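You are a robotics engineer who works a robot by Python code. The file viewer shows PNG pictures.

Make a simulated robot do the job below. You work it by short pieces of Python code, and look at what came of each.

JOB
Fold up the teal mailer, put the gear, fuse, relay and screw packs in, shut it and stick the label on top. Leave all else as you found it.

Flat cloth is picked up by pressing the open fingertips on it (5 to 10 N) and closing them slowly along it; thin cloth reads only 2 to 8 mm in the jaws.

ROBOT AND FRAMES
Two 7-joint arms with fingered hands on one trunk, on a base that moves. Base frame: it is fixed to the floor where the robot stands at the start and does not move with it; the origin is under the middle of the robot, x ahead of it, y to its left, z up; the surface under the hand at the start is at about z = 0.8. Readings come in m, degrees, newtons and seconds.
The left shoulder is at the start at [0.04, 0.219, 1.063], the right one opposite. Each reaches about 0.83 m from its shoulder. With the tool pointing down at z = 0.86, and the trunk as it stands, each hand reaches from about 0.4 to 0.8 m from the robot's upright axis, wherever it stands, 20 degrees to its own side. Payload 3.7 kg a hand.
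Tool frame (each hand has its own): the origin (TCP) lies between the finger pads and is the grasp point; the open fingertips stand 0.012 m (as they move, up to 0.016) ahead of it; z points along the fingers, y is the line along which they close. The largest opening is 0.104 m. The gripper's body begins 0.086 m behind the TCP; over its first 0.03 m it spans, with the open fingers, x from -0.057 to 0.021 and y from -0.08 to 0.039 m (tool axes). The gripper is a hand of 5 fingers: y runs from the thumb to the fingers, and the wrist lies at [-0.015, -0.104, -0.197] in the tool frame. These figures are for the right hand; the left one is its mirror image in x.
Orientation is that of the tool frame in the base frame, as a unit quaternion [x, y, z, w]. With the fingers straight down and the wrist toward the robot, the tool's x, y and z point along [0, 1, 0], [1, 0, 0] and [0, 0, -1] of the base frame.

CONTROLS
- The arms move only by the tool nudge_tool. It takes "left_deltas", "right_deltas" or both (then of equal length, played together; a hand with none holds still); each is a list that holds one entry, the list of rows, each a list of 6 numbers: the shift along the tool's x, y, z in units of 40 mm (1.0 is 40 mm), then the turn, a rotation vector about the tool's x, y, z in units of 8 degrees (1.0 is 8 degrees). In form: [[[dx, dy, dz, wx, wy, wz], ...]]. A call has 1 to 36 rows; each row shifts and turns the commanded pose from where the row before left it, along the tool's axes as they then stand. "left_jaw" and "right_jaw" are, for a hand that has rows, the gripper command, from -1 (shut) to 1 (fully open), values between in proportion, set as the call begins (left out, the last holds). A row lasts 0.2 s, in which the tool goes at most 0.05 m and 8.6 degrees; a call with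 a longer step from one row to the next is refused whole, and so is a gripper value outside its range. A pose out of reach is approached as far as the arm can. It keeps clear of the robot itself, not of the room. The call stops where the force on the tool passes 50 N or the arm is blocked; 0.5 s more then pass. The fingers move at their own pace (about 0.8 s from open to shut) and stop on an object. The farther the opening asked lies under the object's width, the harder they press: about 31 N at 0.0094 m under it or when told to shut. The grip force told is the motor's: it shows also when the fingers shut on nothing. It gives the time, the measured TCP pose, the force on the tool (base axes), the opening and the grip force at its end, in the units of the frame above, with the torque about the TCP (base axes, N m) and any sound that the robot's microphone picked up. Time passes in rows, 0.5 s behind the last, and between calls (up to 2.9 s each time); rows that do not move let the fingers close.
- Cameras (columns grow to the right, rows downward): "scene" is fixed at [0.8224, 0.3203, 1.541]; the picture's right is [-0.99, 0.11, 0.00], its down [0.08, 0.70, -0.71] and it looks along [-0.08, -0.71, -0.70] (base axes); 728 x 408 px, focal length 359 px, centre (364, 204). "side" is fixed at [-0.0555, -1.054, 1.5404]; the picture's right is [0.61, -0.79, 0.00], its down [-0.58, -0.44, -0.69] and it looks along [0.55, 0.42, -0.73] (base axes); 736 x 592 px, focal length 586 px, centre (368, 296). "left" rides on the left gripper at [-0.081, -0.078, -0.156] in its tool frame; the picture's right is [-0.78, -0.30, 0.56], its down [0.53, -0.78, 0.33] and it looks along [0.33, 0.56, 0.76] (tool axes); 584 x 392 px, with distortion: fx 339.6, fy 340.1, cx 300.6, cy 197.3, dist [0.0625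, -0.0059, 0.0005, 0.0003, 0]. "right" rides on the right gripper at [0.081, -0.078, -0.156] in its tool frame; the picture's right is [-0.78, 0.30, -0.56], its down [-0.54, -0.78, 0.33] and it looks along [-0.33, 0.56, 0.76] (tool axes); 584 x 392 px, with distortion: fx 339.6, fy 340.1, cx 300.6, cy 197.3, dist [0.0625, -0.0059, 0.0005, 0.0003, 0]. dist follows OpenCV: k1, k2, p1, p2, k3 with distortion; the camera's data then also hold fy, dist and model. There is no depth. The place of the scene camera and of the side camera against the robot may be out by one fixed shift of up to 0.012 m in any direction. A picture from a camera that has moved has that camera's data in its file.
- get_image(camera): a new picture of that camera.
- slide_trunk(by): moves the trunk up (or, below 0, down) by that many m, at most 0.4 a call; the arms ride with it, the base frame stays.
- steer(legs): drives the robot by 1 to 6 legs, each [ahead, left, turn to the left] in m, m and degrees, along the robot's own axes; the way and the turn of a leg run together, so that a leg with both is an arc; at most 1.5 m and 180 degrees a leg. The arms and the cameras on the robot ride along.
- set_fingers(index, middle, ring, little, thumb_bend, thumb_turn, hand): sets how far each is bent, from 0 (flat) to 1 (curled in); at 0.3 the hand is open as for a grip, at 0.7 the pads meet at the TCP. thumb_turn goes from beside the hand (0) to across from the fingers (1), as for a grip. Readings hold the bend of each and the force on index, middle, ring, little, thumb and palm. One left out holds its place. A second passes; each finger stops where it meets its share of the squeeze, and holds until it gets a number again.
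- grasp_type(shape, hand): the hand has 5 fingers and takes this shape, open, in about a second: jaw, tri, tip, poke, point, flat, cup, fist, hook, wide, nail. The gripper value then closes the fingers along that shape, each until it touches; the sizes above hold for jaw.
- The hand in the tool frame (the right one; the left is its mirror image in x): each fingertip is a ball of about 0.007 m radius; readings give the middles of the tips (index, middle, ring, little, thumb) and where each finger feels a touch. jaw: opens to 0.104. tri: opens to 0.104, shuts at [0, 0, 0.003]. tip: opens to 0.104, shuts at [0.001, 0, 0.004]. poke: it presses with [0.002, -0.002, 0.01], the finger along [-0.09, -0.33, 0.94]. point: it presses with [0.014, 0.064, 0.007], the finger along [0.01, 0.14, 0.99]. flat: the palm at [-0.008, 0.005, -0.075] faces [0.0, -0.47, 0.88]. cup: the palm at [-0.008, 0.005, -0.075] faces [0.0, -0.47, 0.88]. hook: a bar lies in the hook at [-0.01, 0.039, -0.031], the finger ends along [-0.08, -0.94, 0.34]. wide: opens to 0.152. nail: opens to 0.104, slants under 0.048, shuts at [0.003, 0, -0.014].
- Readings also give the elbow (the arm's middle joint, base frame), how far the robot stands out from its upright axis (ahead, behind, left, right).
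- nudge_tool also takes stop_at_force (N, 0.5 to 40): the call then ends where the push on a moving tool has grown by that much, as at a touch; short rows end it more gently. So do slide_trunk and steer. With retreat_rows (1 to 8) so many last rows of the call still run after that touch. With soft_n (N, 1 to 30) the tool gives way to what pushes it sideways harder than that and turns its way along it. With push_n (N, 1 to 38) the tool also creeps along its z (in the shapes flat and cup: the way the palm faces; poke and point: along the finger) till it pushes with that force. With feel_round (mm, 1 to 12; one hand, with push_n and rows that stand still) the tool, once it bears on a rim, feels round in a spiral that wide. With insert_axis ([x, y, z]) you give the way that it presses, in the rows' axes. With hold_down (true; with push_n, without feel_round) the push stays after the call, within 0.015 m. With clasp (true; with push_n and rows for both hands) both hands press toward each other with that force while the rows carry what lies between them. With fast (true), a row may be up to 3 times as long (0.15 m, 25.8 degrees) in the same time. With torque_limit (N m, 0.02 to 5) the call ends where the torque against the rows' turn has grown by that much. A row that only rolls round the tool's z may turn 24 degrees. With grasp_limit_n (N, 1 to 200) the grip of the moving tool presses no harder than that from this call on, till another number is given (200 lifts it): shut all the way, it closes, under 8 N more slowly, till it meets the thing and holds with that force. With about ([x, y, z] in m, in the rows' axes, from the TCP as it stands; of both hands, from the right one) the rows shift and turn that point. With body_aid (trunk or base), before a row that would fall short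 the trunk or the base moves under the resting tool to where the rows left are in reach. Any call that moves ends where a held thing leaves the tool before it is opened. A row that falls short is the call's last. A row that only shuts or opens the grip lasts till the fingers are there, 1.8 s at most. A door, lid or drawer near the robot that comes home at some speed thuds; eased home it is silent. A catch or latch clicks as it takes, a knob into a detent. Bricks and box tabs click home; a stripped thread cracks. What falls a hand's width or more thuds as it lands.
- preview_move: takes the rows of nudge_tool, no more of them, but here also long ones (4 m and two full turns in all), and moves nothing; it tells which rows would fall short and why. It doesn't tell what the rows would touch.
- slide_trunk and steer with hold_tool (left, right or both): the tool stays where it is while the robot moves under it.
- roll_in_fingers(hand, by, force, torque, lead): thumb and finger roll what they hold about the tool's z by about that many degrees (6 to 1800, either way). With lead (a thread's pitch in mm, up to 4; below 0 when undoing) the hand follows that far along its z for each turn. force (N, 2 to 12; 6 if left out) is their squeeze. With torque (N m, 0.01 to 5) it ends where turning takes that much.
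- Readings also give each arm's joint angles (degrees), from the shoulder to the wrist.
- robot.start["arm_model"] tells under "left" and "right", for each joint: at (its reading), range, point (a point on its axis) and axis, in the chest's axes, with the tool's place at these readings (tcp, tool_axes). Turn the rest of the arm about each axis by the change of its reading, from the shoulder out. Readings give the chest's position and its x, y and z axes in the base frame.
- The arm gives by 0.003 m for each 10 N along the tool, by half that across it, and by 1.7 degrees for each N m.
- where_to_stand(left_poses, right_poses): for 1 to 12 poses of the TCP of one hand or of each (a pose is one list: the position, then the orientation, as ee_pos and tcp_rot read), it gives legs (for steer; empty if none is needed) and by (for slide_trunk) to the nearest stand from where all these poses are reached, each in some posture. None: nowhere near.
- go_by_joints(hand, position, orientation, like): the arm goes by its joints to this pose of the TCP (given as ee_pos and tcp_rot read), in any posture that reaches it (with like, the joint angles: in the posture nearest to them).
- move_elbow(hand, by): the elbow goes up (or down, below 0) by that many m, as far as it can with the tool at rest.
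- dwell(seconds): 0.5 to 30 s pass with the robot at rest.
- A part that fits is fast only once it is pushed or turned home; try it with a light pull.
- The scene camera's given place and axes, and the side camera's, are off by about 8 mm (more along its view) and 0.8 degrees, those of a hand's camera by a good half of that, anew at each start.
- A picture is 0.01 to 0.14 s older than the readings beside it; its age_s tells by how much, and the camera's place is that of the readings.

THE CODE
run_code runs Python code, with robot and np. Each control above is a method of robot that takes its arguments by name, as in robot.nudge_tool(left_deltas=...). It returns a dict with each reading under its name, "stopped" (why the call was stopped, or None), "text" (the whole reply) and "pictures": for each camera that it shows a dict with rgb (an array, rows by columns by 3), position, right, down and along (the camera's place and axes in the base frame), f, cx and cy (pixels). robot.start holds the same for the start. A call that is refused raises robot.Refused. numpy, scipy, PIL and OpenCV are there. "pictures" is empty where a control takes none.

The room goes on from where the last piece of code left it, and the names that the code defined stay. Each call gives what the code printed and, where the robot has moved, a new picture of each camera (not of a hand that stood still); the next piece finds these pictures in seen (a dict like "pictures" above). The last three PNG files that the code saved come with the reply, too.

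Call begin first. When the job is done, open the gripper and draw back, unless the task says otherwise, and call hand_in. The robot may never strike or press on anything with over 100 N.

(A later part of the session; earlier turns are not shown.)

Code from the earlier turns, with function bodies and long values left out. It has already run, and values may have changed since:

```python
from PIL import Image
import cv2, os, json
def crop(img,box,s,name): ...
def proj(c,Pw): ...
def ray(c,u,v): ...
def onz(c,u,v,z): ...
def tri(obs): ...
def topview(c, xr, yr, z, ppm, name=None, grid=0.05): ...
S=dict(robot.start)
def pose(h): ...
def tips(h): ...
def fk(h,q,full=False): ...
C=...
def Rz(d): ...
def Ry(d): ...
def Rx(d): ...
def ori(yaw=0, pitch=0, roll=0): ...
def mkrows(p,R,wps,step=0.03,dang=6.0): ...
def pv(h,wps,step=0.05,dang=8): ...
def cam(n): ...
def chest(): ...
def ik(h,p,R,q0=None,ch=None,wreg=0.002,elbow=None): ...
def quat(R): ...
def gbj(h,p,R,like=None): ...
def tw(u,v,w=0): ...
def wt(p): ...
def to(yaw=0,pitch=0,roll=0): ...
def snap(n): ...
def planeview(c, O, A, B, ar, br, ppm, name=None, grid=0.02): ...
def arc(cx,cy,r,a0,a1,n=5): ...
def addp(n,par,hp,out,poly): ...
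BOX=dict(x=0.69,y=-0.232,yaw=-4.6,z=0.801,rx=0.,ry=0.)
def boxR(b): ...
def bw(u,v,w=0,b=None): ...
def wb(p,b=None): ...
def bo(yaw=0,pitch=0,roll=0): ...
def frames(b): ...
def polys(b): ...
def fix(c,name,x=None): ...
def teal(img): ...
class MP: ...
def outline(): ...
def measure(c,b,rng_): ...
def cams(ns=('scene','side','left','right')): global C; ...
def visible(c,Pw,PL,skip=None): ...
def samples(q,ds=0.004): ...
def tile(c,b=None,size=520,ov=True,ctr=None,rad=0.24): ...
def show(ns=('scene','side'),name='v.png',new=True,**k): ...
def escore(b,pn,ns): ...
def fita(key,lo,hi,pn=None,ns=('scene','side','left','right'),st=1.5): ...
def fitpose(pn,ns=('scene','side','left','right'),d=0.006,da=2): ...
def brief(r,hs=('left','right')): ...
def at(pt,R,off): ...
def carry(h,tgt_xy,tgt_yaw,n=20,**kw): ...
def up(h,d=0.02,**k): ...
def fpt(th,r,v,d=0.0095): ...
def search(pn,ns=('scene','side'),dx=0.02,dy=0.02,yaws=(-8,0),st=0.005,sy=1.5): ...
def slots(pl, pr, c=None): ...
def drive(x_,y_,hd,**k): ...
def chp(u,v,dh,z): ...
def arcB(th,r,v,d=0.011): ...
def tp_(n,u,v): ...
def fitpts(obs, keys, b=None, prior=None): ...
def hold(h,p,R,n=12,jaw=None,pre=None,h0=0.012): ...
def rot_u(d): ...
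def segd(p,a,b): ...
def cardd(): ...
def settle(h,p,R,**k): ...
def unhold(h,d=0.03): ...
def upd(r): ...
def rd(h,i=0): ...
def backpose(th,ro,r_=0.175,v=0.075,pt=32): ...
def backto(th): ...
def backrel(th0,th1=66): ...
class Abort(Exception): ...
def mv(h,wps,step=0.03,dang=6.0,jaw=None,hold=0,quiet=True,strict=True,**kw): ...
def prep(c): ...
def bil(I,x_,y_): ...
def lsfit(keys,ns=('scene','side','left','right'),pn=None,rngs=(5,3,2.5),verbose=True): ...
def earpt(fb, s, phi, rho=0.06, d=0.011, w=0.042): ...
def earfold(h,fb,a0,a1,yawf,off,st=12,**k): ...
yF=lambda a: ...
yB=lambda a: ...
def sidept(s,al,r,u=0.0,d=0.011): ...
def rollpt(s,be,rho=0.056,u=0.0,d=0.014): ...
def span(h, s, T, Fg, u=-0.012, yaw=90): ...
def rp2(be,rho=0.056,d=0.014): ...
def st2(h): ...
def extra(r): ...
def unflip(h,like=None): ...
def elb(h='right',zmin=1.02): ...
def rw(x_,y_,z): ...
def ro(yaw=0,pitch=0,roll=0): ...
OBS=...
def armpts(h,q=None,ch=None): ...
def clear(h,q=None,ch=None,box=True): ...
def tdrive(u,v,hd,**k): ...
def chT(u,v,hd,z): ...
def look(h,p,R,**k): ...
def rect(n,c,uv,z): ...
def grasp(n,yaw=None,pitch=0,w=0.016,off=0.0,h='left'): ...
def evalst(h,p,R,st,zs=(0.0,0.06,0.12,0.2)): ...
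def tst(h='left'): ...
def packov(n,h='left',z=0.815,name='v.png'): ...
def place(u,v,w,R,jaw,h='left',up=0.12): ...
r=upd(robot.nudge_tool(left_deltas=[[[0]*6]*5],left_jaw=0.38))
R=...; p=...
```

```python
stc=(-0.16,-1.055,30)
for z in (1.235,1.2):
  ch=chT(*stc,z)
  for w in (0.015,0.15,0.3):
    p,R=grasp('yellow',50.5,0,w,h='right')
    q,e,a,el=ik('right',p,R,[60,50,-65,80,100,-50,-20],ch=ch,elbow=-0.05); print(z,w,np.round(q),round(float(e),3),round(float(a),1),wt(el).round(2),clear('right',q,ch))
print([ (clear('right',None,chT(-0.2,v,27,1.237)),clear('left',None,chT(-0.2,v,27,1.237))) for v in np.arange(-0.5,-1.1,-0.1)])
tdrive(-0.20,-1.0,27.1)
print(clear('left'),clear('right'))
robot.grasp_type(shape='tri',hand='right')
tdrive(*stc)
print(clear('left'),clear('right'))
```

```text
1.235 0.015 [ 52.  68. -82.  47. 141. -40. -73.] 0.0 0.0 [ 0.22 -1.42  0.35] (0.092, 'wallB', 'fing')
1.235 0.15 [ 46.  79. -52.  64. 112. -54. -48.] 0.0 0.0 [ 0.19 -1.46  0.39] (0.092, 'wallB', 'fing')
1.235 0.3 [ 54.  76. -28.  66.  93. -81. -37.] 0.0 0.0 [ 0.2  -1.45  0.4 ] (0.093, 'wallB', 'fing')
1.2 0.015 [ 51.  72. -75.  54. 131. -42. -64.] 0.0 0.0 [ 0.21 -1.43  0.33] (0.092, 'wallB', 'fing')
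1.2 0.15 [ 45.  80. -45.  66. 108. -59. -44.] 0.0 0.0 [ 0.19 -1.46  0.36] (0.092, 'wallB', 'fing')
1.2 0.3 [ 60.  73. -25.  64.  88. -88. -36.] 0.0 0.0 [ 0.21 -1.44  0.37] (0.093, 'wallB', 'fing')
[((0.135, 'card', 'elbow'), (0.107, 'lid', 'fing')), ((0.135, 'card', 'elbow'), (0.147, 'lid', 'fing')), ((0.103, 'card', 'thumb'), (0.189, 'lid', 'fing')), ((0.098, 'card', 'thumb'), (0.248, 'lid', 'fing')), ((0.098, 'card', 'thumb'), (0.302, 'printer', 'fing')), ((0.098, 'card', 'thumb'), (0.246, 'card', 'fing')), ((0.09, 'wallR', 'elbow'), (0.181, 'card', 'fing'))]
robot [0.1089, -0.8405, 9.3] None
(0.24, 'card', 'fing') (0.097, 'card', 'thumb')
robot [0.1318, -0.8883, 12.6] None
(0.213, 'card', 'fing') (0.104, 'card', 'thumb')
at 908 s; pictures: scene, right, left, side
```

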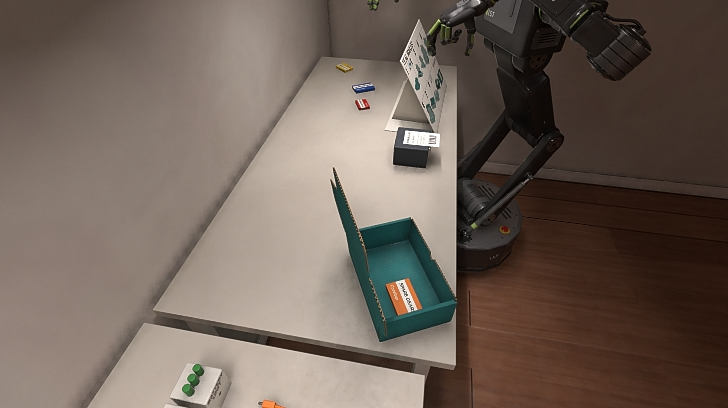

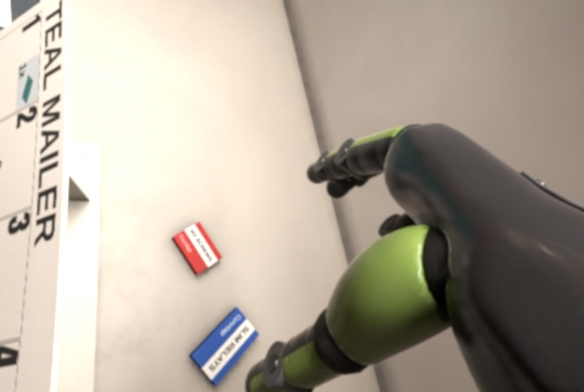

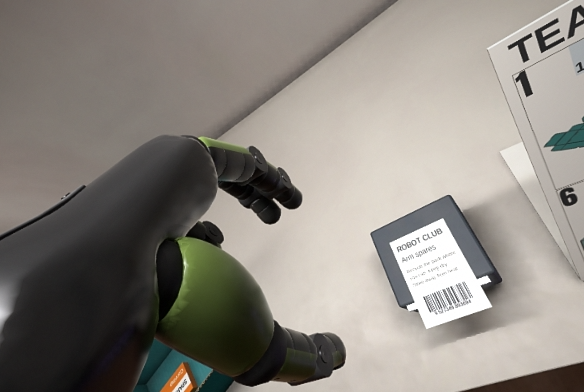

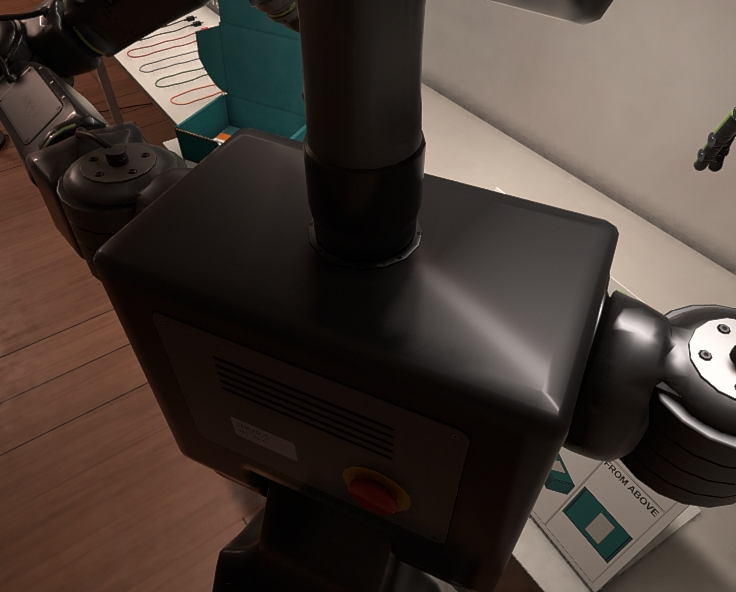

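```python
p0,R0_=pose('right'); print(wt(p0))
p,R=grasp('yellow',50.5,0,0.25,h='right')
for t in (0.33,0.66,1.0):
    mv('right',[(p0+(p+[0,0,0.05]-p0)*t,R)],step=0.03,jaw=0.7); print(clear('right'),wt(np.array(S['right_elbow'])).round(2),np.round(S['right_joint angles']))
mv('right',[(p+[0,0,-0.11],R)],step=0.03); print(clear('right'),wt(np.array(S['right_elbow'])).round(2),np.round(S['right_joint angles']))
c=packov('yellow','right',name='a.png')
```

```text
[ 0.313  -1.0656  0.3633]
(0.114, 'wallR', 'elbow') [ 0.18 -1.47  0.44] [ 89.  86. -68. 115.  93. -72.   9.]
(0.108, 'wallR', 'elbow') [ 0.17 -1.48  0.44] [ 84.  89. -68.  97.  99. -69. -13.]
(0.095, 'wallB', 'fing') [ 0.19 -1.46  0.44] [ 81.  83. -67.  68. 105. -73. -37.]
(0.092, 'wallB', 'fing') [ 0.2  -1.45  0.41] [ 67.  81. -81.  65. 122. -49. -52.]
at 916 s; pictures: scene, right, side, a.png
```

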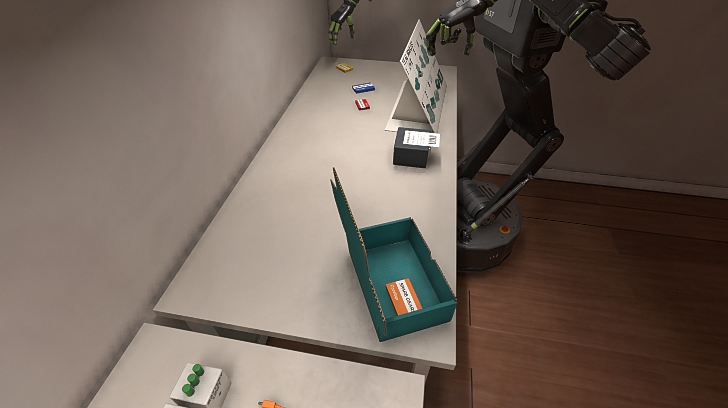

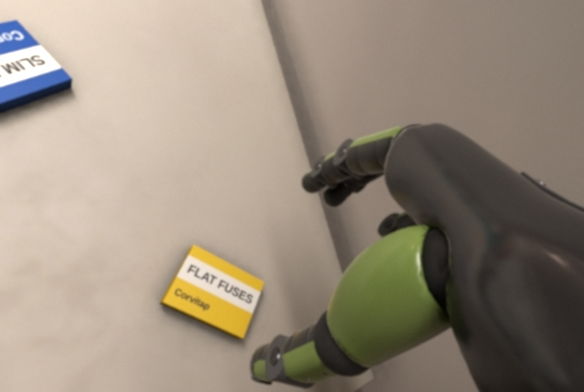

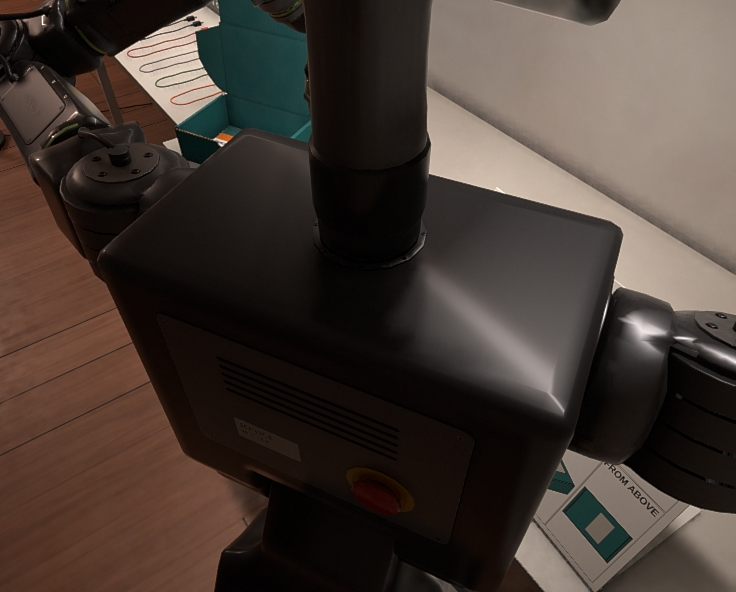

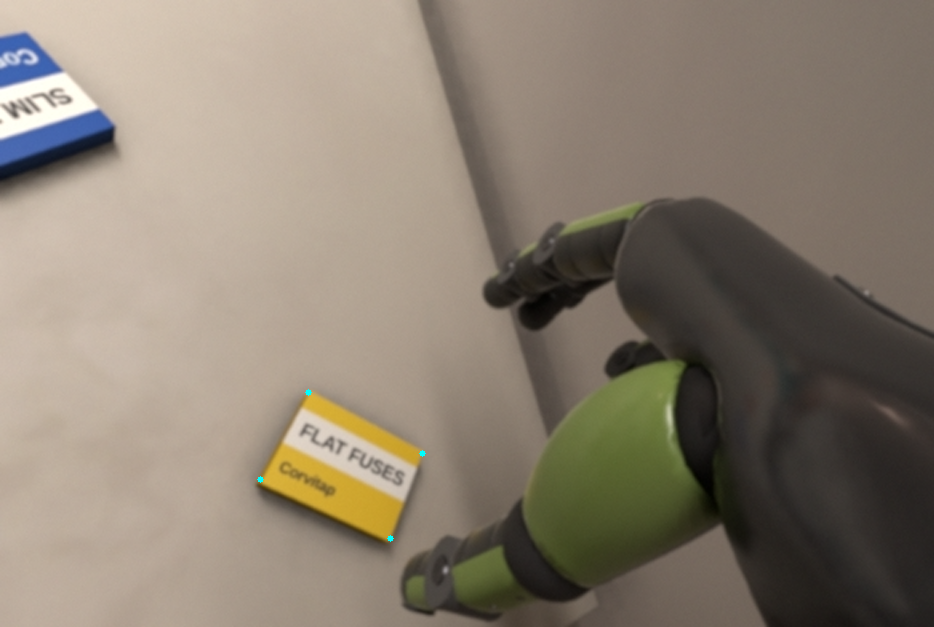

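```python
def pick(h,p,R,lim=12,back=0.001):
    mv(h,[(p+[0,0,0.04],R)],step=0.025); print(clear(h),np.round(S[h+'_joint angles']))
    mv(h,[(p+[0,0,0.022-0.0135],R)],step=0.012)
    r=mv(h,[(p+[0,0,-0.006],R)],step=0.002,stop_at_force=2.5)
    pp=pose(h)[0]; print('touch at',wt(pp).round(4),r['stopped'] is not None,np.round(wt(tips(h))[:,2],4))
    assert wt(pp)[2]<0.018
    mv(h,[(pp+[0,0,back],R)])
    r=upd(robot.nudge_tool(**{h+'_deltas':[[[0]*6]*8],h+'_jaw':-1},grasp_limit_n=lim))
    print(wt(pose(h)[0]).round(4),S[h+'_width'],S[h+'_finger forces'],S.get(h+'_touch'))
p,R=grasp('yellow',50.5,0,0.0135,h='right')
pick('right',p,R)
pp=pose('right')[0]
mv('right',[(pp+[0,0,0.03],R)],step=0.008,hold=3)
print(S['right_width'],S['right_finger forces'],S['right_touch'])
```

```text
(0.093, 'wallB', 'fing') [ 54.  74. -80.  56. 134. -41. -65.]
touch at [ 0.5324 -1.3227  0.013 ] True [0.0094 0.0091 0.0686 0.0743 0.0106]
[ 0.5314 -1.3229  0.0152] 0.0447 [6.0, 5.7, 0.1, 0.0, 11.7, 0.0] [[0.0084, 0.0225, 0.0038], [-0.0088, 0.0236, 0.004], None, None, [0.0004, -0.0262, 0.003]]
0.0447 [6.0, 5.6, 0.0, 0.1, 11.7, 0.0] [[0.0092, 0.0225, 0.0041], [-0.0084, 0.0226, 0.0039], None, None, [0.0003, -0.027, 0.0032]]
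at 926 s; pictures: scene, right, side
```

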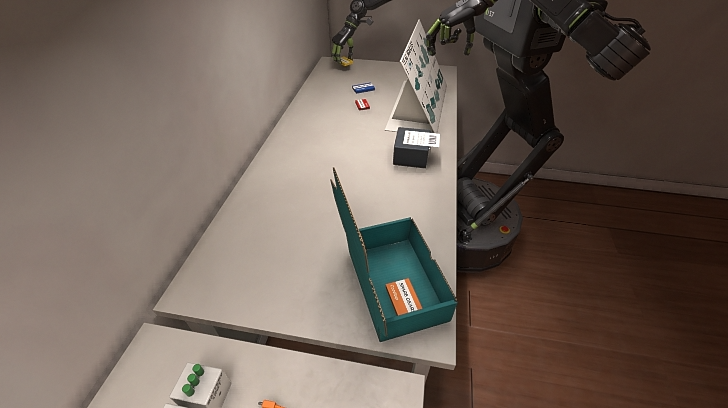

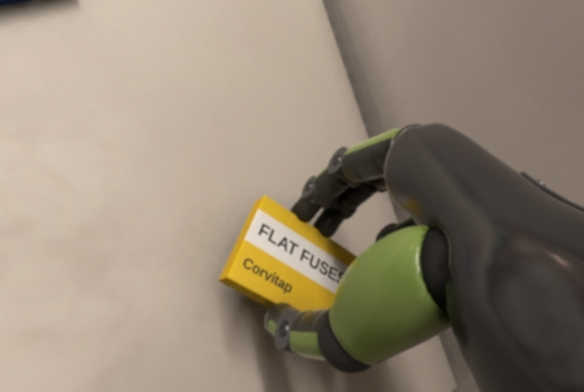

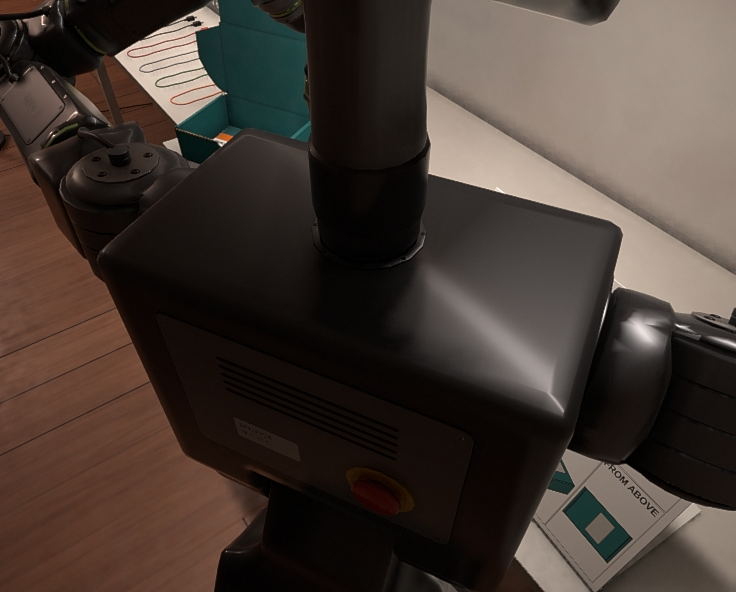

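```python
pp,R=pose('right')
mv('right',[(tw(0.53,-1.32,0.2),R),(tw(0.48,-1.26,0.34),R)],step=0.03); print(clear('right'))
mv('right',[(rw(0.42,-0.24,1.18),ro(25))],step=0.03); print(clear('right'),np.round(S['right_joint angles']),S['right_finger forces'])
tdrive(-0.22,-0.9,27.1); print(clear('right'),clear('left'))
st=bw(-0.47,0.04,0); drive(st[0],st[1],BOX['yaw']); print(clear('right'),clear('left'),S['right_finger forces'])
```

```text
(0.113, 'wallR', 'elbow')
(0.121, 'card', 'thumb') [ 96.  69. -66. 122.  89. -82.  30.] [5.8, 5.6, 0.1, 0.0, 11.3, 0.0]
robot [0.1179, -0.7298, 9.7] None
(0.113, 'card', 'thumb') (0.298, 'printer', 'fing')
robot [0.225, -0.2012, 9.5] None
(0.148, 'lid', 'fing') (0.157, 'lid', 'fing') [5.8, 5.7, 0.0, 0.0, 11.6, 0.0]
at 937 s; pictures: scene, right, left, side
```

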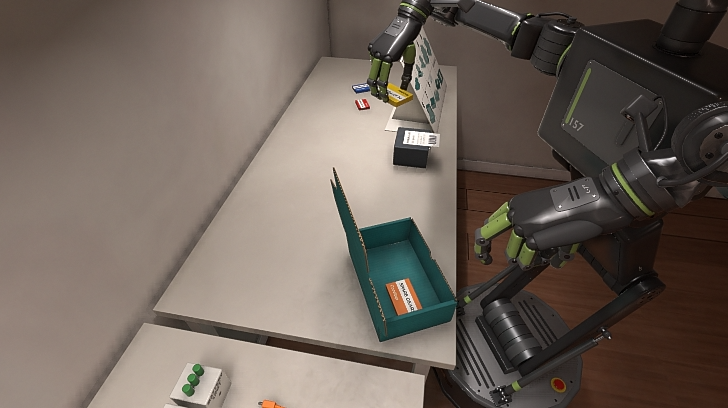

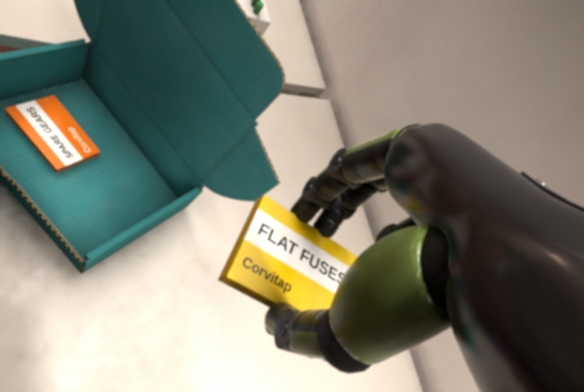

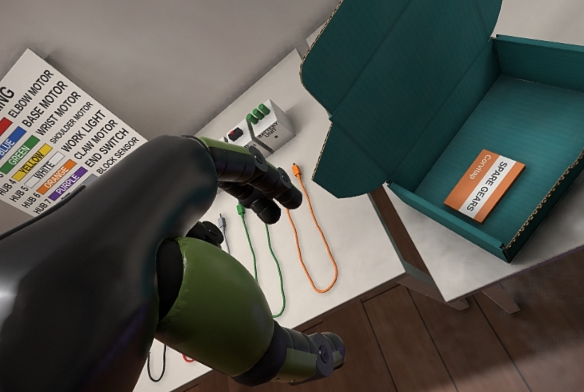

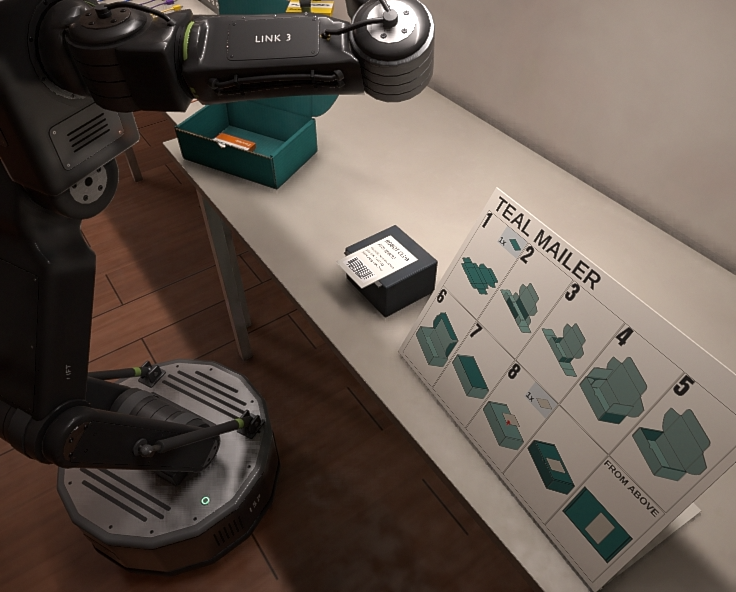

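```python
mv('right',[(bw(-0.04,-0.05,0.33),bo(10)),(bw(-0.015,0.04,0.22),bo(0)),(bw(0.0,0.045,0.11),bo(0))],step=0.03,dang=5)
print(clear('right'),np.round(S['right_joint angles']))
r=place(0.0,0.045,0.033,bo(0),0.3,h='right')
```

```text
(0.037, 'lid', 'fing') [ 76.  14. -98. 101.  37. -83.  95.]
  STOPPED: stopped in row 10 (right hand): the force on the tool changed by as much as was asked; the commanded pose now lies on the row's line, as far along as 
  >> right_touch: [[0.0076, 0.0229, 0.004], [-0.0096, 0.0233, 0.004], -, -, [0.0006, -0.0266, 0.0021]]
   R box mm [-1.6 44.4 31.5] F [-0.2 -0.1  0.5] w 0.043 ff [5.7, 5.9, 0.0, 0.0, 11.7, 0.0] q [  68   12 -104   94   28  -76   97]
   err mm [-1.6 -0.6  6.5] deg 0.5
at 945 s; pictures: scene, right, left, side
```

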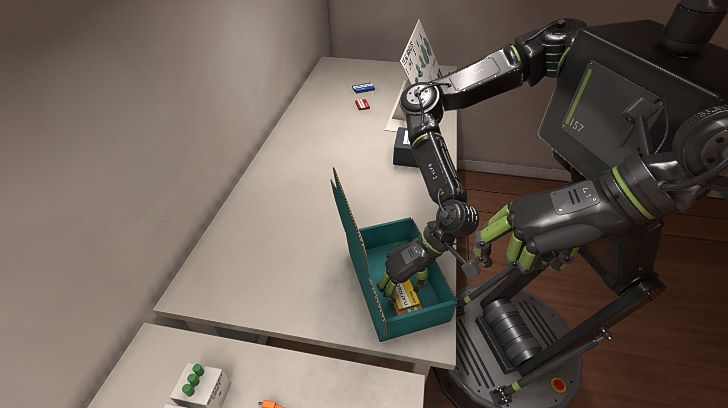

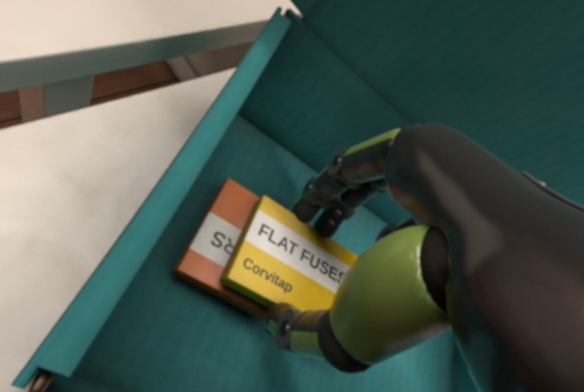

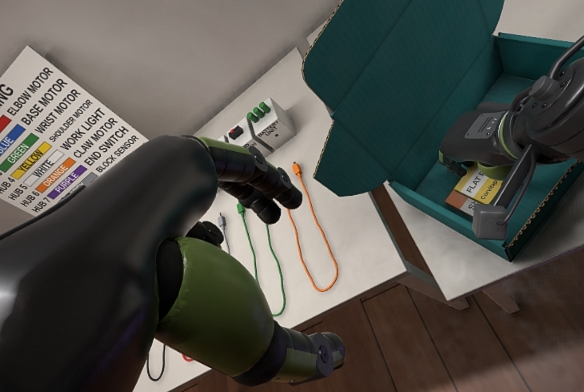

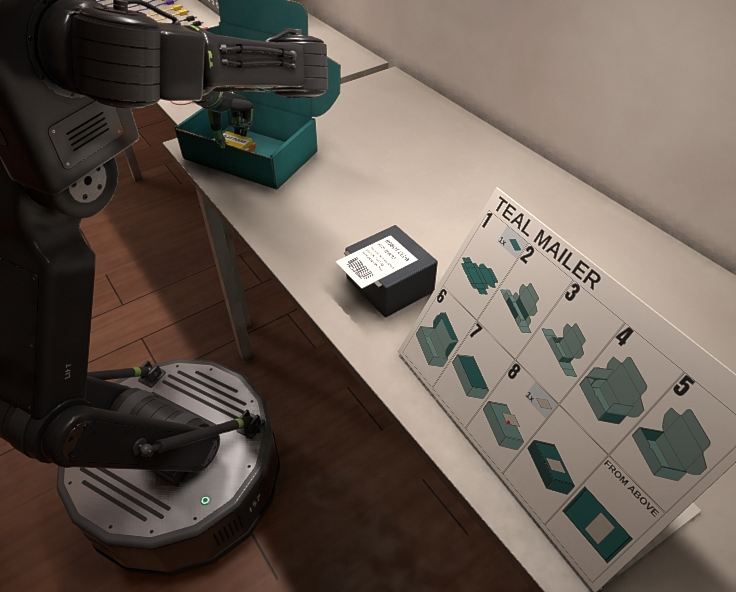

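```python
def release(h,jaw):
    p,R=pose(h)
    r=upd(robot.nudge_tool(**{h+'_deltas':[[[0]*6]*5],h+'_jaw':jaw})); print(S[h+'_width'],S[h+'_finger forces'],r.get('heard'))
    mv(h,[(p+[0,0,0.03],R)],step=0.01)
    b=wb(p); mv(h,[(bw(b[0]-0.005,b[1],0.13),R)],step=0.03)
release('right',0.28)
mv('right',[(bw(-0.03,0.0,0.24),bo(10))],step=0.03)
show(('scene','right'))
mv('right',[(rw(0.40,-0.24,1.18),ro(25))],step=0.03); print(np.round(S['right_joint angles']),S['chest position'])
for n,yaw in (('blue',121),('red',114.2),('red',24.2+180)):
  for stc in [(-0.16,-1.055,30),(-0.16,-1.055,45),(-0.14,-0.98,45),(-0.14,-0.98,30),(-0.14,-0.9,45)]:
    ch=chT(*stc,1.235); q=[60,70,-80,60,130,-40,-90]
    print(n,yaw,stc)
    for w in (0.3,0.15,0.015):
        p,R=grasp(n,yaw,0,w,h='right')
        q,e,a,el=ik('right',p,R,q,ch=ch,elbow=0.0); print('    ',w,np.round(q),round(float(e),3),round(float(a),1),wt(el).round(2),clear('right',q,ch))
```

```text
0.0663 [0.1, 0.0, 0.0, 0.1, 0.0, 0.0] None
[ 98.  72. -68. 124.  91. -80.  29.] [0.2235, -0.202, 1.2364]
blue 121 (-0.16, -1.055, 30)
     0.3 [ 88.  66. -76.  80. 123. -93. -73.] 0.0 0.0 [ 0.25 -1.4   0.44] (0.13, 'card', 'fing')
     0.15 [  86.   66. -102.   79.  130.  -71.  -90.] 0.0 0.0 [ 0.25 -1.39  0.42] (0.117, 'card', 'cam')
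     0.015 [  86.   51. -135.   64.  160.  -55. -117.] 0.0 0.0 [ 0.28 -1.32  0.41] (0.071, 'stand', 'fing')
blue 121 (-0.16, -1.055, 45)
     0.3 [ 76.  92. -65.  91. 127. -91. -73.] 0.0 0.0 [ 0.25 -1.4   0.44] (0.13, 'card', 'fing')
     0.15 [ 62.  91. -79.  90. 130. -69. -90.] 0.0 0.0 [ 0.26 -1.4   0.43] (0.117, 'card', 'cam')
     0.015 [  69.   79. -111.   76.  145.  -53. -111.] 0.0 0.0 [ 0.29 -1.35  0.4 ] (0.071, 'stand', 'fing')
blue 121 (-0.14, -0.98, 45)
     0.3 [ 85. 103. -75.  93. 129. -95. -81.] 0.0 0.0 [ 0.22 -1.37  0.45] (0.13, 'card', 'fing')
     0.15 [  81.  101. -100.   92.  130.  -73.  -98.] 0.0 0.0 [ 0.23 -1.36  0.44] (0.117, 'card', 'cam')
     0.015 [  69.   87. -115.   79.  148.  -55. -120.] 0.0 0.0 [ 0.28 -1.31  0.42] (0.071, 'stand', 'fing')
blue 121 (-0.14, -0.98, 30)
     0.3 [ 85.  78. -72.  85. 125. -97. -78.] 0.0 0.0 [ 0.23 -1.37  0.43] (0.13, 'card', 'fing')
     0.15 [ 82.  77. -96.  83. 128. -75. -95.] 0.0 0.0 [ 0.23 -1.37  0.42] (0.117, 'card', 'cam')
     0.015 [  84.   63. -131.   69.  153.  -57. -120.] 0.0 0.0 [ 0.27 -1.31  0.41] (0.071, 'stand', 'fing')
blue 121 (-0.14, -0.9, 45)
     0.3 [  87.  109.  -77.   86.  128. -104.  -91.] 0.0 0.0 [ 0.2  -1.3   0.45] (0.122, 'card', 'elbow')
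     0.15 [  86.  107. -105.   84.  130.  -81. -108.] 0.0 0.0 [ 0.2  -1.3   0.44] (0.107, 'card', 'fore')
     0.015 [  70.   91. -122.   71.  154.  -62. -133.] 0.0 0.0 [ 0.27 -1.25  0.42] (0.071, 'stand', 'fing')
red 114.2 (-0.16, -1.055, 30)
     0.3 [ 89.  51. -77.  83. 117. -79. -52.] 0.0 0.0 [ 0.28 -1.32  0.44] (0.114, 'card', 'fing')
     0.15 [  88.   50. -104.   82.  127.  -56.  -68.] 0.0 0.0 [ 0.29 -1.32  0.43] (0.083, 'card', 'cam')
     0.015 [  86.   37. -133.   68.  162.  -40. -100.] 0.0 0.0 [ 0.3  -1.25  0.41] (0.055, 'stand', 'fing')
red 114.2 (-0.16, -1.055, 45)
     0.3 [ 85.  76. -73.  97. 118. -77. -49.] 0.0 0.0 [ 0.3  -1.33  0.43] (0.114, 'card', 'fing')
     0.15 [ 83.  76. -98.  96. 121. -54. -64.] 0.0 0.0 [ 0.3  -1.33  0.42] (0.083, 'card', 'cam')
     0.015 [  84.   63. -128.   83.  148.  -34.  -93.] 0.0 0.0 [ 0.33 -1.27  0.41] (0.055, 'stand', 'fing')
red 114.2 (-0.14, -0.98, 45)
     0.3 [ 76.  90. -64. 105. 123. -79. -54.] 0.0 0.0 [ 0.28 -1.32  0.44] (0.114, 'card', 'fing')
     0.15 [ 62.  89. -79. 104. 121. -56. -70.] 0.0 0.0 [ 0.28 -1.31  0.43] (0.083, 'card', 'cam')
     0.015 [  72.   77. -113.   91.  136.  -38.  -92.] 0.0 0.0 [ 0.31 -1.26  0.4 ] (0.055, 'stand', 'fing')
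red 114.2 (-0.14, -0.98, 30)
     0.3 [ 88.  65. -76.  94. 120. -80. -55.] 0.0 0.0 [ 0.27 -1.31  0.44] (0.114, 'card', 'fing')
     0.15 [  87.   64. -103.   93.  124.  -57.  -70.] 0.0 0.0 [ 0.28 -1.31  0.42] (0.083, 'card', 'cam')
     0.015 [  87.   51. -131.   79.  152.  -39. -100.] 0.0 0.0 [ 0.3  -1.25  0.41] (0.055, 'stand', 'fing')
red 114.2 (-0.14, -0.9, 45)
     0.3 [ 84. 102. -74. 104. 127. -84. -65.] 0.0 0.0 [ 0.23 -1.28  0.45] (0.114, 'card', 'elbow')
     0.15 [ 79. 100. -98. 103. 126. -61. -82.] 0.0 0.0 [ 0.24 -1.27  0.44] (0.083, 'card', 'cam')
     0.015 [  69.   86. -113.   90.  142.  -42. -105.] 0.0 0.0 [ 0.29 -1.23  0.42] (0.055, 'stand', 'fing')
red 204.2 (-0.16, -1.055, 30)
     0.3 [ 111.   17. -131.   49.  146. -113. -152.] 0.0 0.1 [ 0.27 -1.15  0.54] (0.074, 'card', 'fing')
     0.15 [  93.   18. -123.   47.  132. -102. -153.] 0.0 0.0 [ 0.29 -1.14  0.44] (0.078, 'stand', 'fing')
     0.015 [  74.    3. -145.   15.  150.  -99. -170.] 0.001 0.2 [ 0.25 -1.08  0.33] (-0.001, 'card', 'elbow')
red 204.2 (-0.16, -1.055, 45)
     0.3 [ 113.   48. -117.   72.  133. -113. -135.] 0.0 0.0 [ 0.33 -1.19  0.51] (0.074, 'card', 'fing')
     0.15 [  92.   48. -112.   70.  123. -100. -140.] 0.0 0.0 [ 0.34 -1.18  0.44] (0.078, 'stand', 'fing')
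     0.015 [  87.   32. -145.   55.  146.  -80. -160.] 0.0 0.0 [ 0.33 -1.1   0.41] (0.015, 'stand', 'fing')
red 204.2 (-0.14, -0.98, 45)
     0.3 [ 120.   62. -122.   88.  130. -113. -133.] 0.0 0.0 [ 0.34 -1.19  0.51] (0.074, 'card', 'fing')
     0.15 [  94.   62. -113.   86.  119.  -99. -138.] 0.0 0.0 [ 0.35 -1.18  0.44] (0.078, 'stand', 'fing')
     0.015 [  90.   47. -139.   73.  131.  -75. -154.] 0.0 0.0 [ 0.36 -1.11  0.42] (0.015, 'stand', 'fing')
red 204.2 (-0.14, -0.98, 30)
     0.3 [ 112.   36. -117.   71.  133. -113. -142.] 0.0 0.0 [ 0.31 -1.17  0.53] (0.074, 'card', 'fing')
     0.15 [  92.   37. -112.   70.  121. -101. -145.] 0.0 0.0 [ 0.32 -1.17  0.44] (0.078, 'stand', 'fing')
     0.015 [  87.   21. -145.   54.  144.  -81. -163.] 0.0 0.0 [ 0.31 -1.09  0.41] (0.015, 'stand', 'fing')
red 204.2 (-0.14, -0.9, 45)
     0.3 [ 142.   71. -145.   95.  128. -113. -139.] 0.006 0.9 [ 0.31 -1.18  0.52] (0.071, 'card', 'fing')
     0.15 [ 105.   74. -125.   93.  115.  -99. -144.] 0.0 0.0 [ 0.33 -1.17  0.45] (0.078, 'stand', 'fing')
     0.015 [  91.   60. -140.   80.  124.  -75. -157.] 0.0 0.0 [ 0.35 -1.09  0.43] (0.015, 'stand', 'fing')
at 953 s; pictures: scene, right, side, v.png
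```

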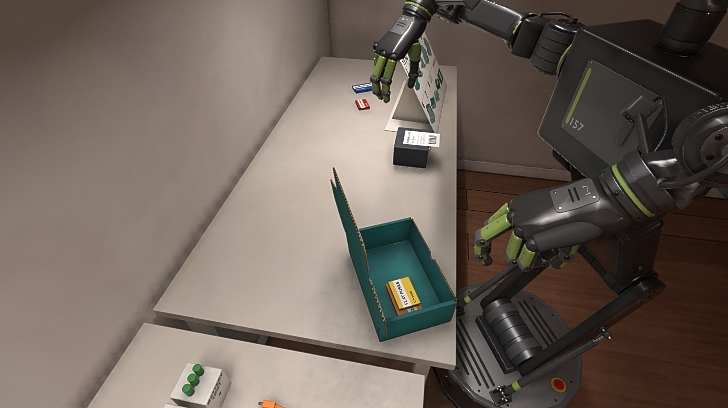

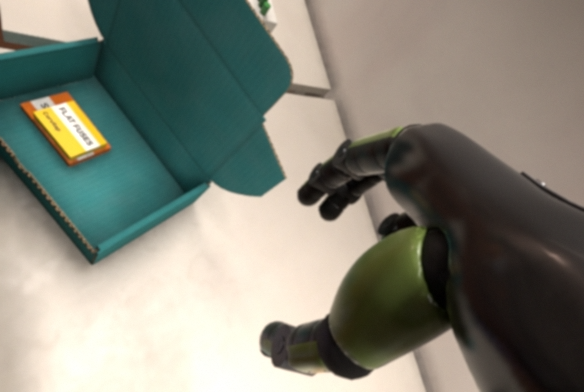

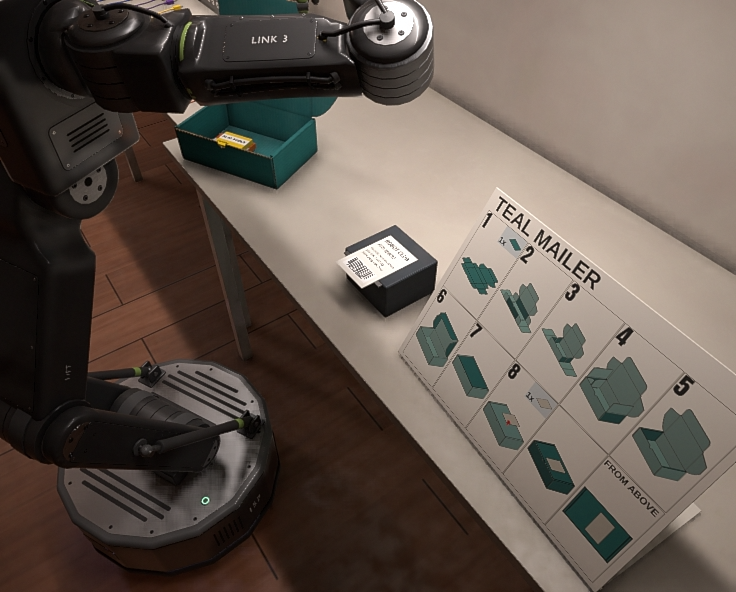

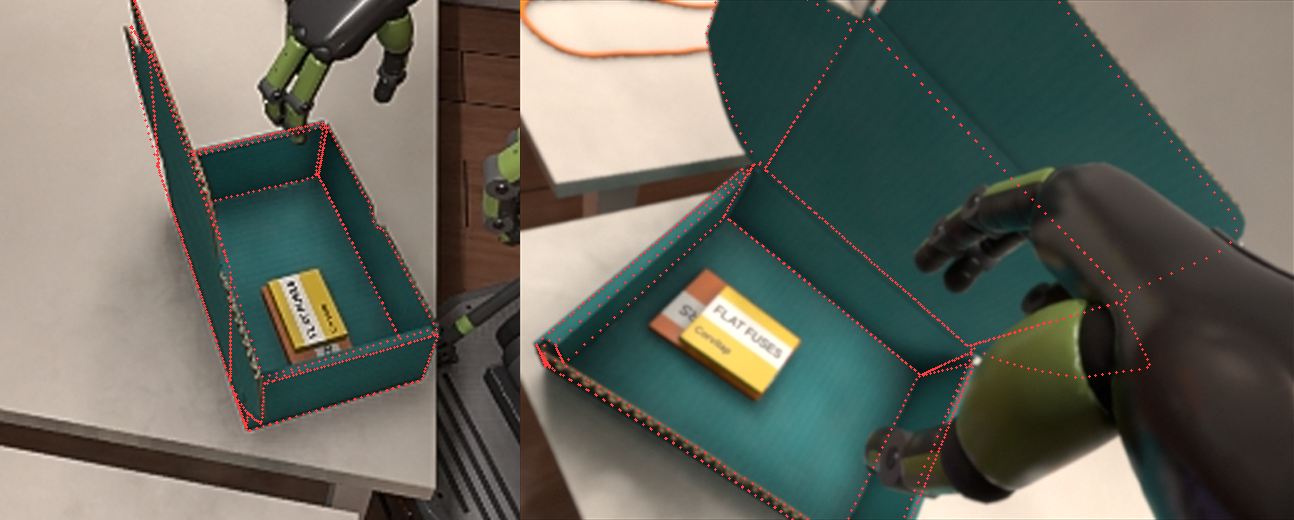

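```python
tdrive(-0.16,-1.01,45); print(clear('right'),clear('left'))
p0,R0_=pose('right'); print(wt(p0))
p,R=grasp('blue',121,0,0.0135,h='right')
mv('right',[(tw(0.42,-1.13,0.34),R)],step=0.03,dang=5,jaw=0.7); print(clear('right'),wt(np.array(S['right_elbow'])).round(2),np.round(S['right_joint angles']))
for w in (0.22,0.12):
    mv('right',[(p+[0,0,w-0.0135],R)],step=0.03); print(clear('right'),wt(np.array(S['right_elbow'])).round(2),np.round(S['right_joint angles']))
c=packov('blue','right',name='a.png')
```

```text
robot [0.1379, -0.8567, 26.7] None
(0.119, 'card', 'thumb') (0.294, 'printer', 'fing')
[ 0.294  -0.899   0.3804]
(0.135, 'card', 'upper') [ 0.25 -1.36  0.44] [  86.   91.  -67.   83.  126. -102.  -74.]
(0.115, 'card', 'fing') [ 0.23 -1.38  0.44] [ 74.  97. -80.  91. 129. -82. -87.]
(0.108, 'card', 'cam') [ 0.24 -1.36  0.43] [ 66.  93. -89.  87. 133. -68. -99.]
at 964 s; pictures: scene, right, left, side, a.png
```

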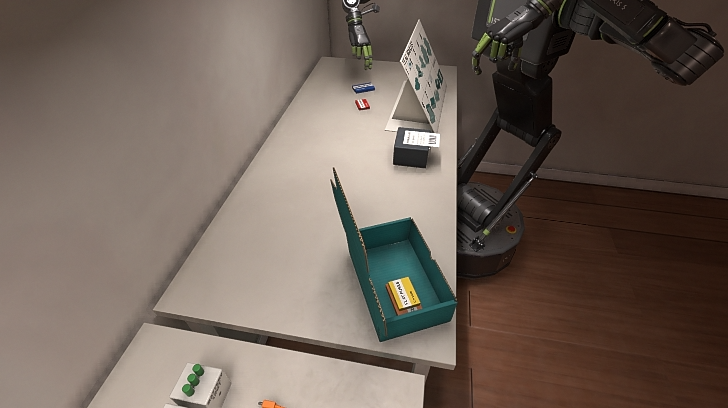

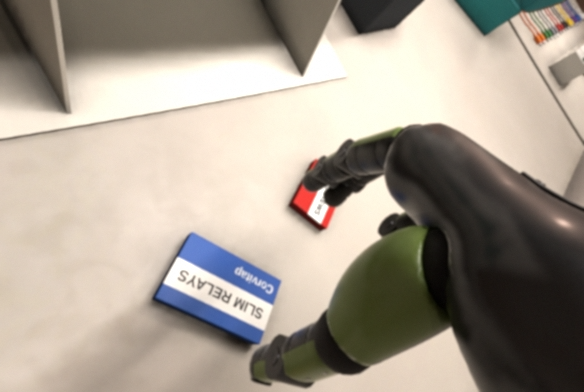

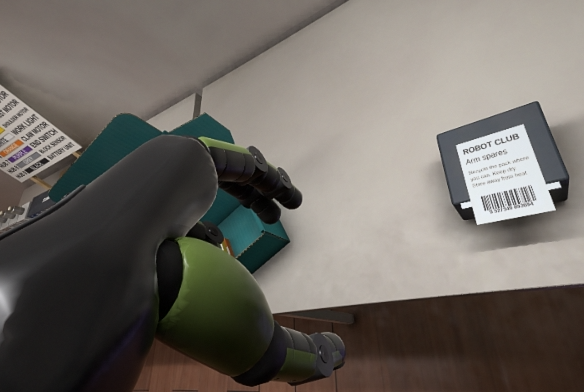

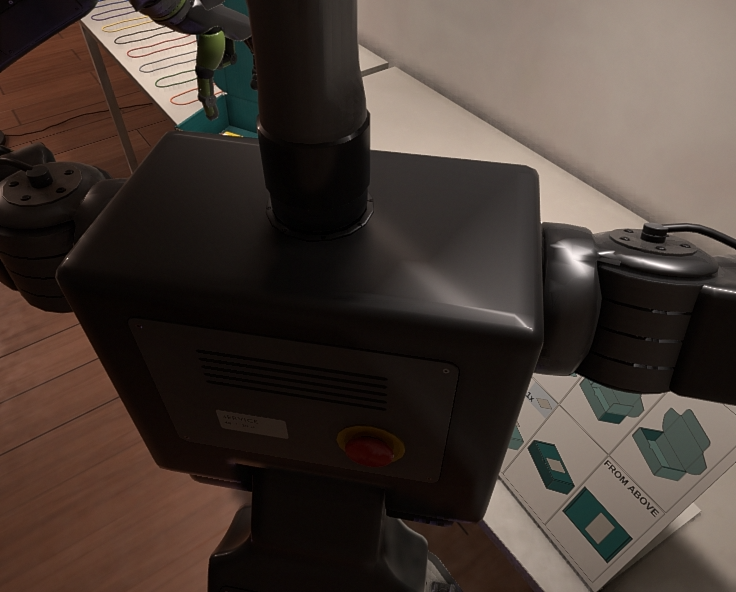

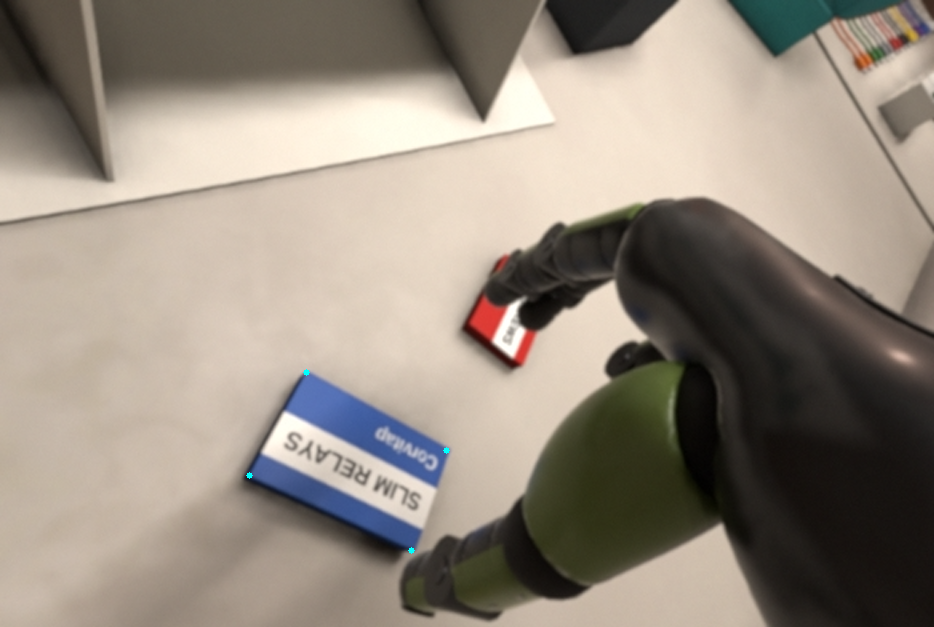

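```python
PL_=[fix(cam('left'),'left')]
p,R=grasp('blue',121,0,0.0135,h='right')
pick('right',p,R)
pp=pose('right')[0]; print(clear('right'))
mv('right',[(pp+[0,0,0.03],R)],step=0.008,hold=3)
print(S['right_width'],S['right_finger forces'],S['right_touch'])
```

```text
(0.087, 'stand', 'fing') [  60.   87.  -94.   80.  138.  -60. -108.]
touch at [ 0.4043 -1.1335  0.0113] True [0.0073 0.0078 0.0676 0.0724 0.0079]
[ 0.4058 -1.1328  0.0128] 0.0477 [5.4, 6.3, 0.1, 0.0, 11.5, 0.1] [[0.0089, 0.026, 0.0042], [-0.0093, 0.0261, 0.004], None, None, [-0.0001, -0.0282, 0.003]]
(0.07, 'stand', 'fing')
0.0477 [5.4, 6.2, 0.0, 0.0, 11.6, 0.0] [[0.009, 0.0261, 0.0043], [-0.0086, 0.0269, 0.0038], None, None, [-0.0002, -0.028, 0.0041]]
at 974 s; pictures: scene, right, side
```

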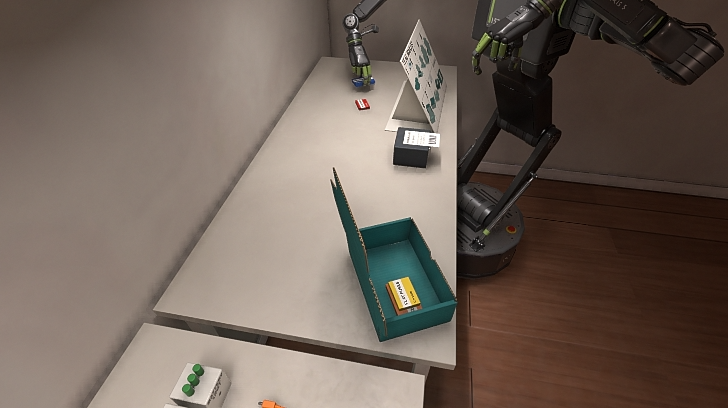

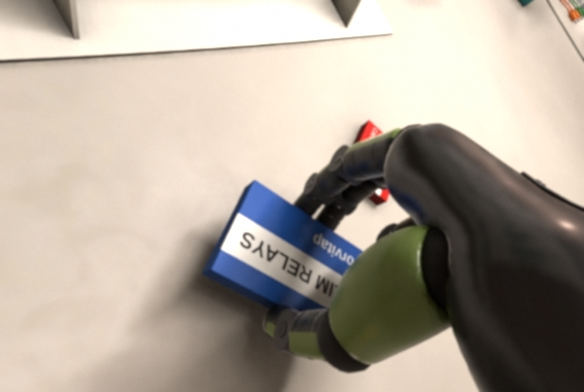

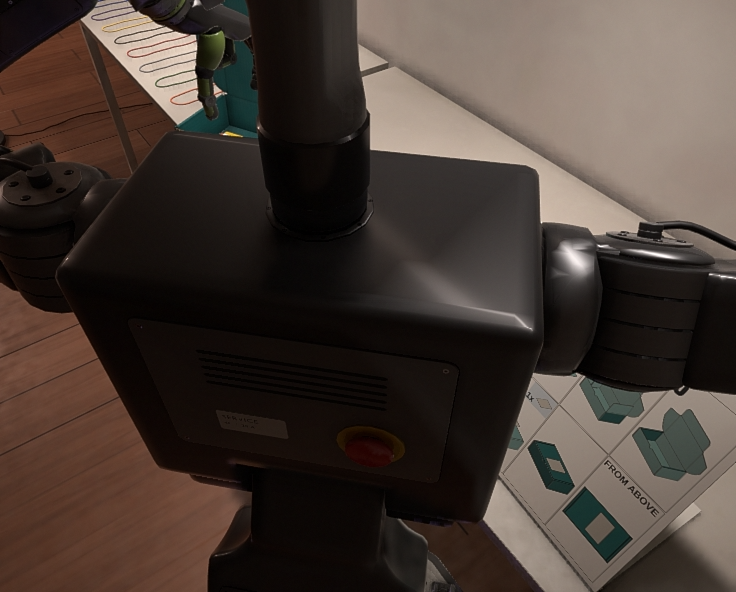

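```python
pp,R=pose('right')
mv('right',[(tw(0.41,-1.135,0.2),R),(tw(0.42,-1.13,0.35),R)],step=0.03); print(clear('right'))
mv('right',[(rw(0.42,-0.24,1.18),ro(25))],step=0.03,dang=5); print(clear('right'),np.round(S['right_joint angles']),S['right_finger forces'])
tdrive(-0.22,-0.9,27.1); print(clear('right'),clear('left'))
st=bw(-0.47,0.04,0); drive(st[0],st[1],BOX['yaw']); print(clear('right'),clear('left'),S['right_finger forces'])
mv('right',[(bw(-0.04,-0.08,0.33),bo(10)),(bw(-0.015,-0.055,0.22),bo(0)),(bw(0.0,-0.05,0.11),bo(0))],step=0.03,dang=5)
cams()
def inbox(c,name,w=0.03,pts=()):
    im=cv2.resize(np.asarray(c['rgb']).astype(np.uint8),None,fx=1.6,fy=1.6,interpolation=cv2.INTER_CUBIC)
    for p in pts:
        u=proj(c,p)*1.6; cv2.circle(im,(int(u[0]),int(u[1])),3,(0,255,255),-1)
    Image.fromarray(im).save(name)
T,Rr=pose('right')
pts=[bw(a,b,0.0165) for a in(-0.031,0.026) for b in(-0.001,0.095)]+[T+Rr@[a*0.0433,-0.001+b*0.027,-0.002] for a in(1,-1) for b in(1,-1)]
inbox(C['right'],'a.png',pts=pts); inbox(C['left'],'b.png',pts=pts)
```

```text
(0.132, 'card', 'upper')
(0.119, 'card', 'thumb') [ 88.  69. -57. 123.  88. -84.  29.] [5.4, 6.0, 0.0, 0.0, 11.5, 0.1]
robot [0.1245, -0.7282, 9.3] None
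(0.112, 'card', 'thumb') (0.299, 'printer', 'fing')
robot [0.2049, -0.1851, 10.3] None
(0.142, 'lid', 'fing') (0.184, 'lid', 'fing') [5.4, 6.0, 0.1, 0.1, 11.5, 0.0]
at 990 s; pictures: scene, right, left, side, a.png, b.png
```

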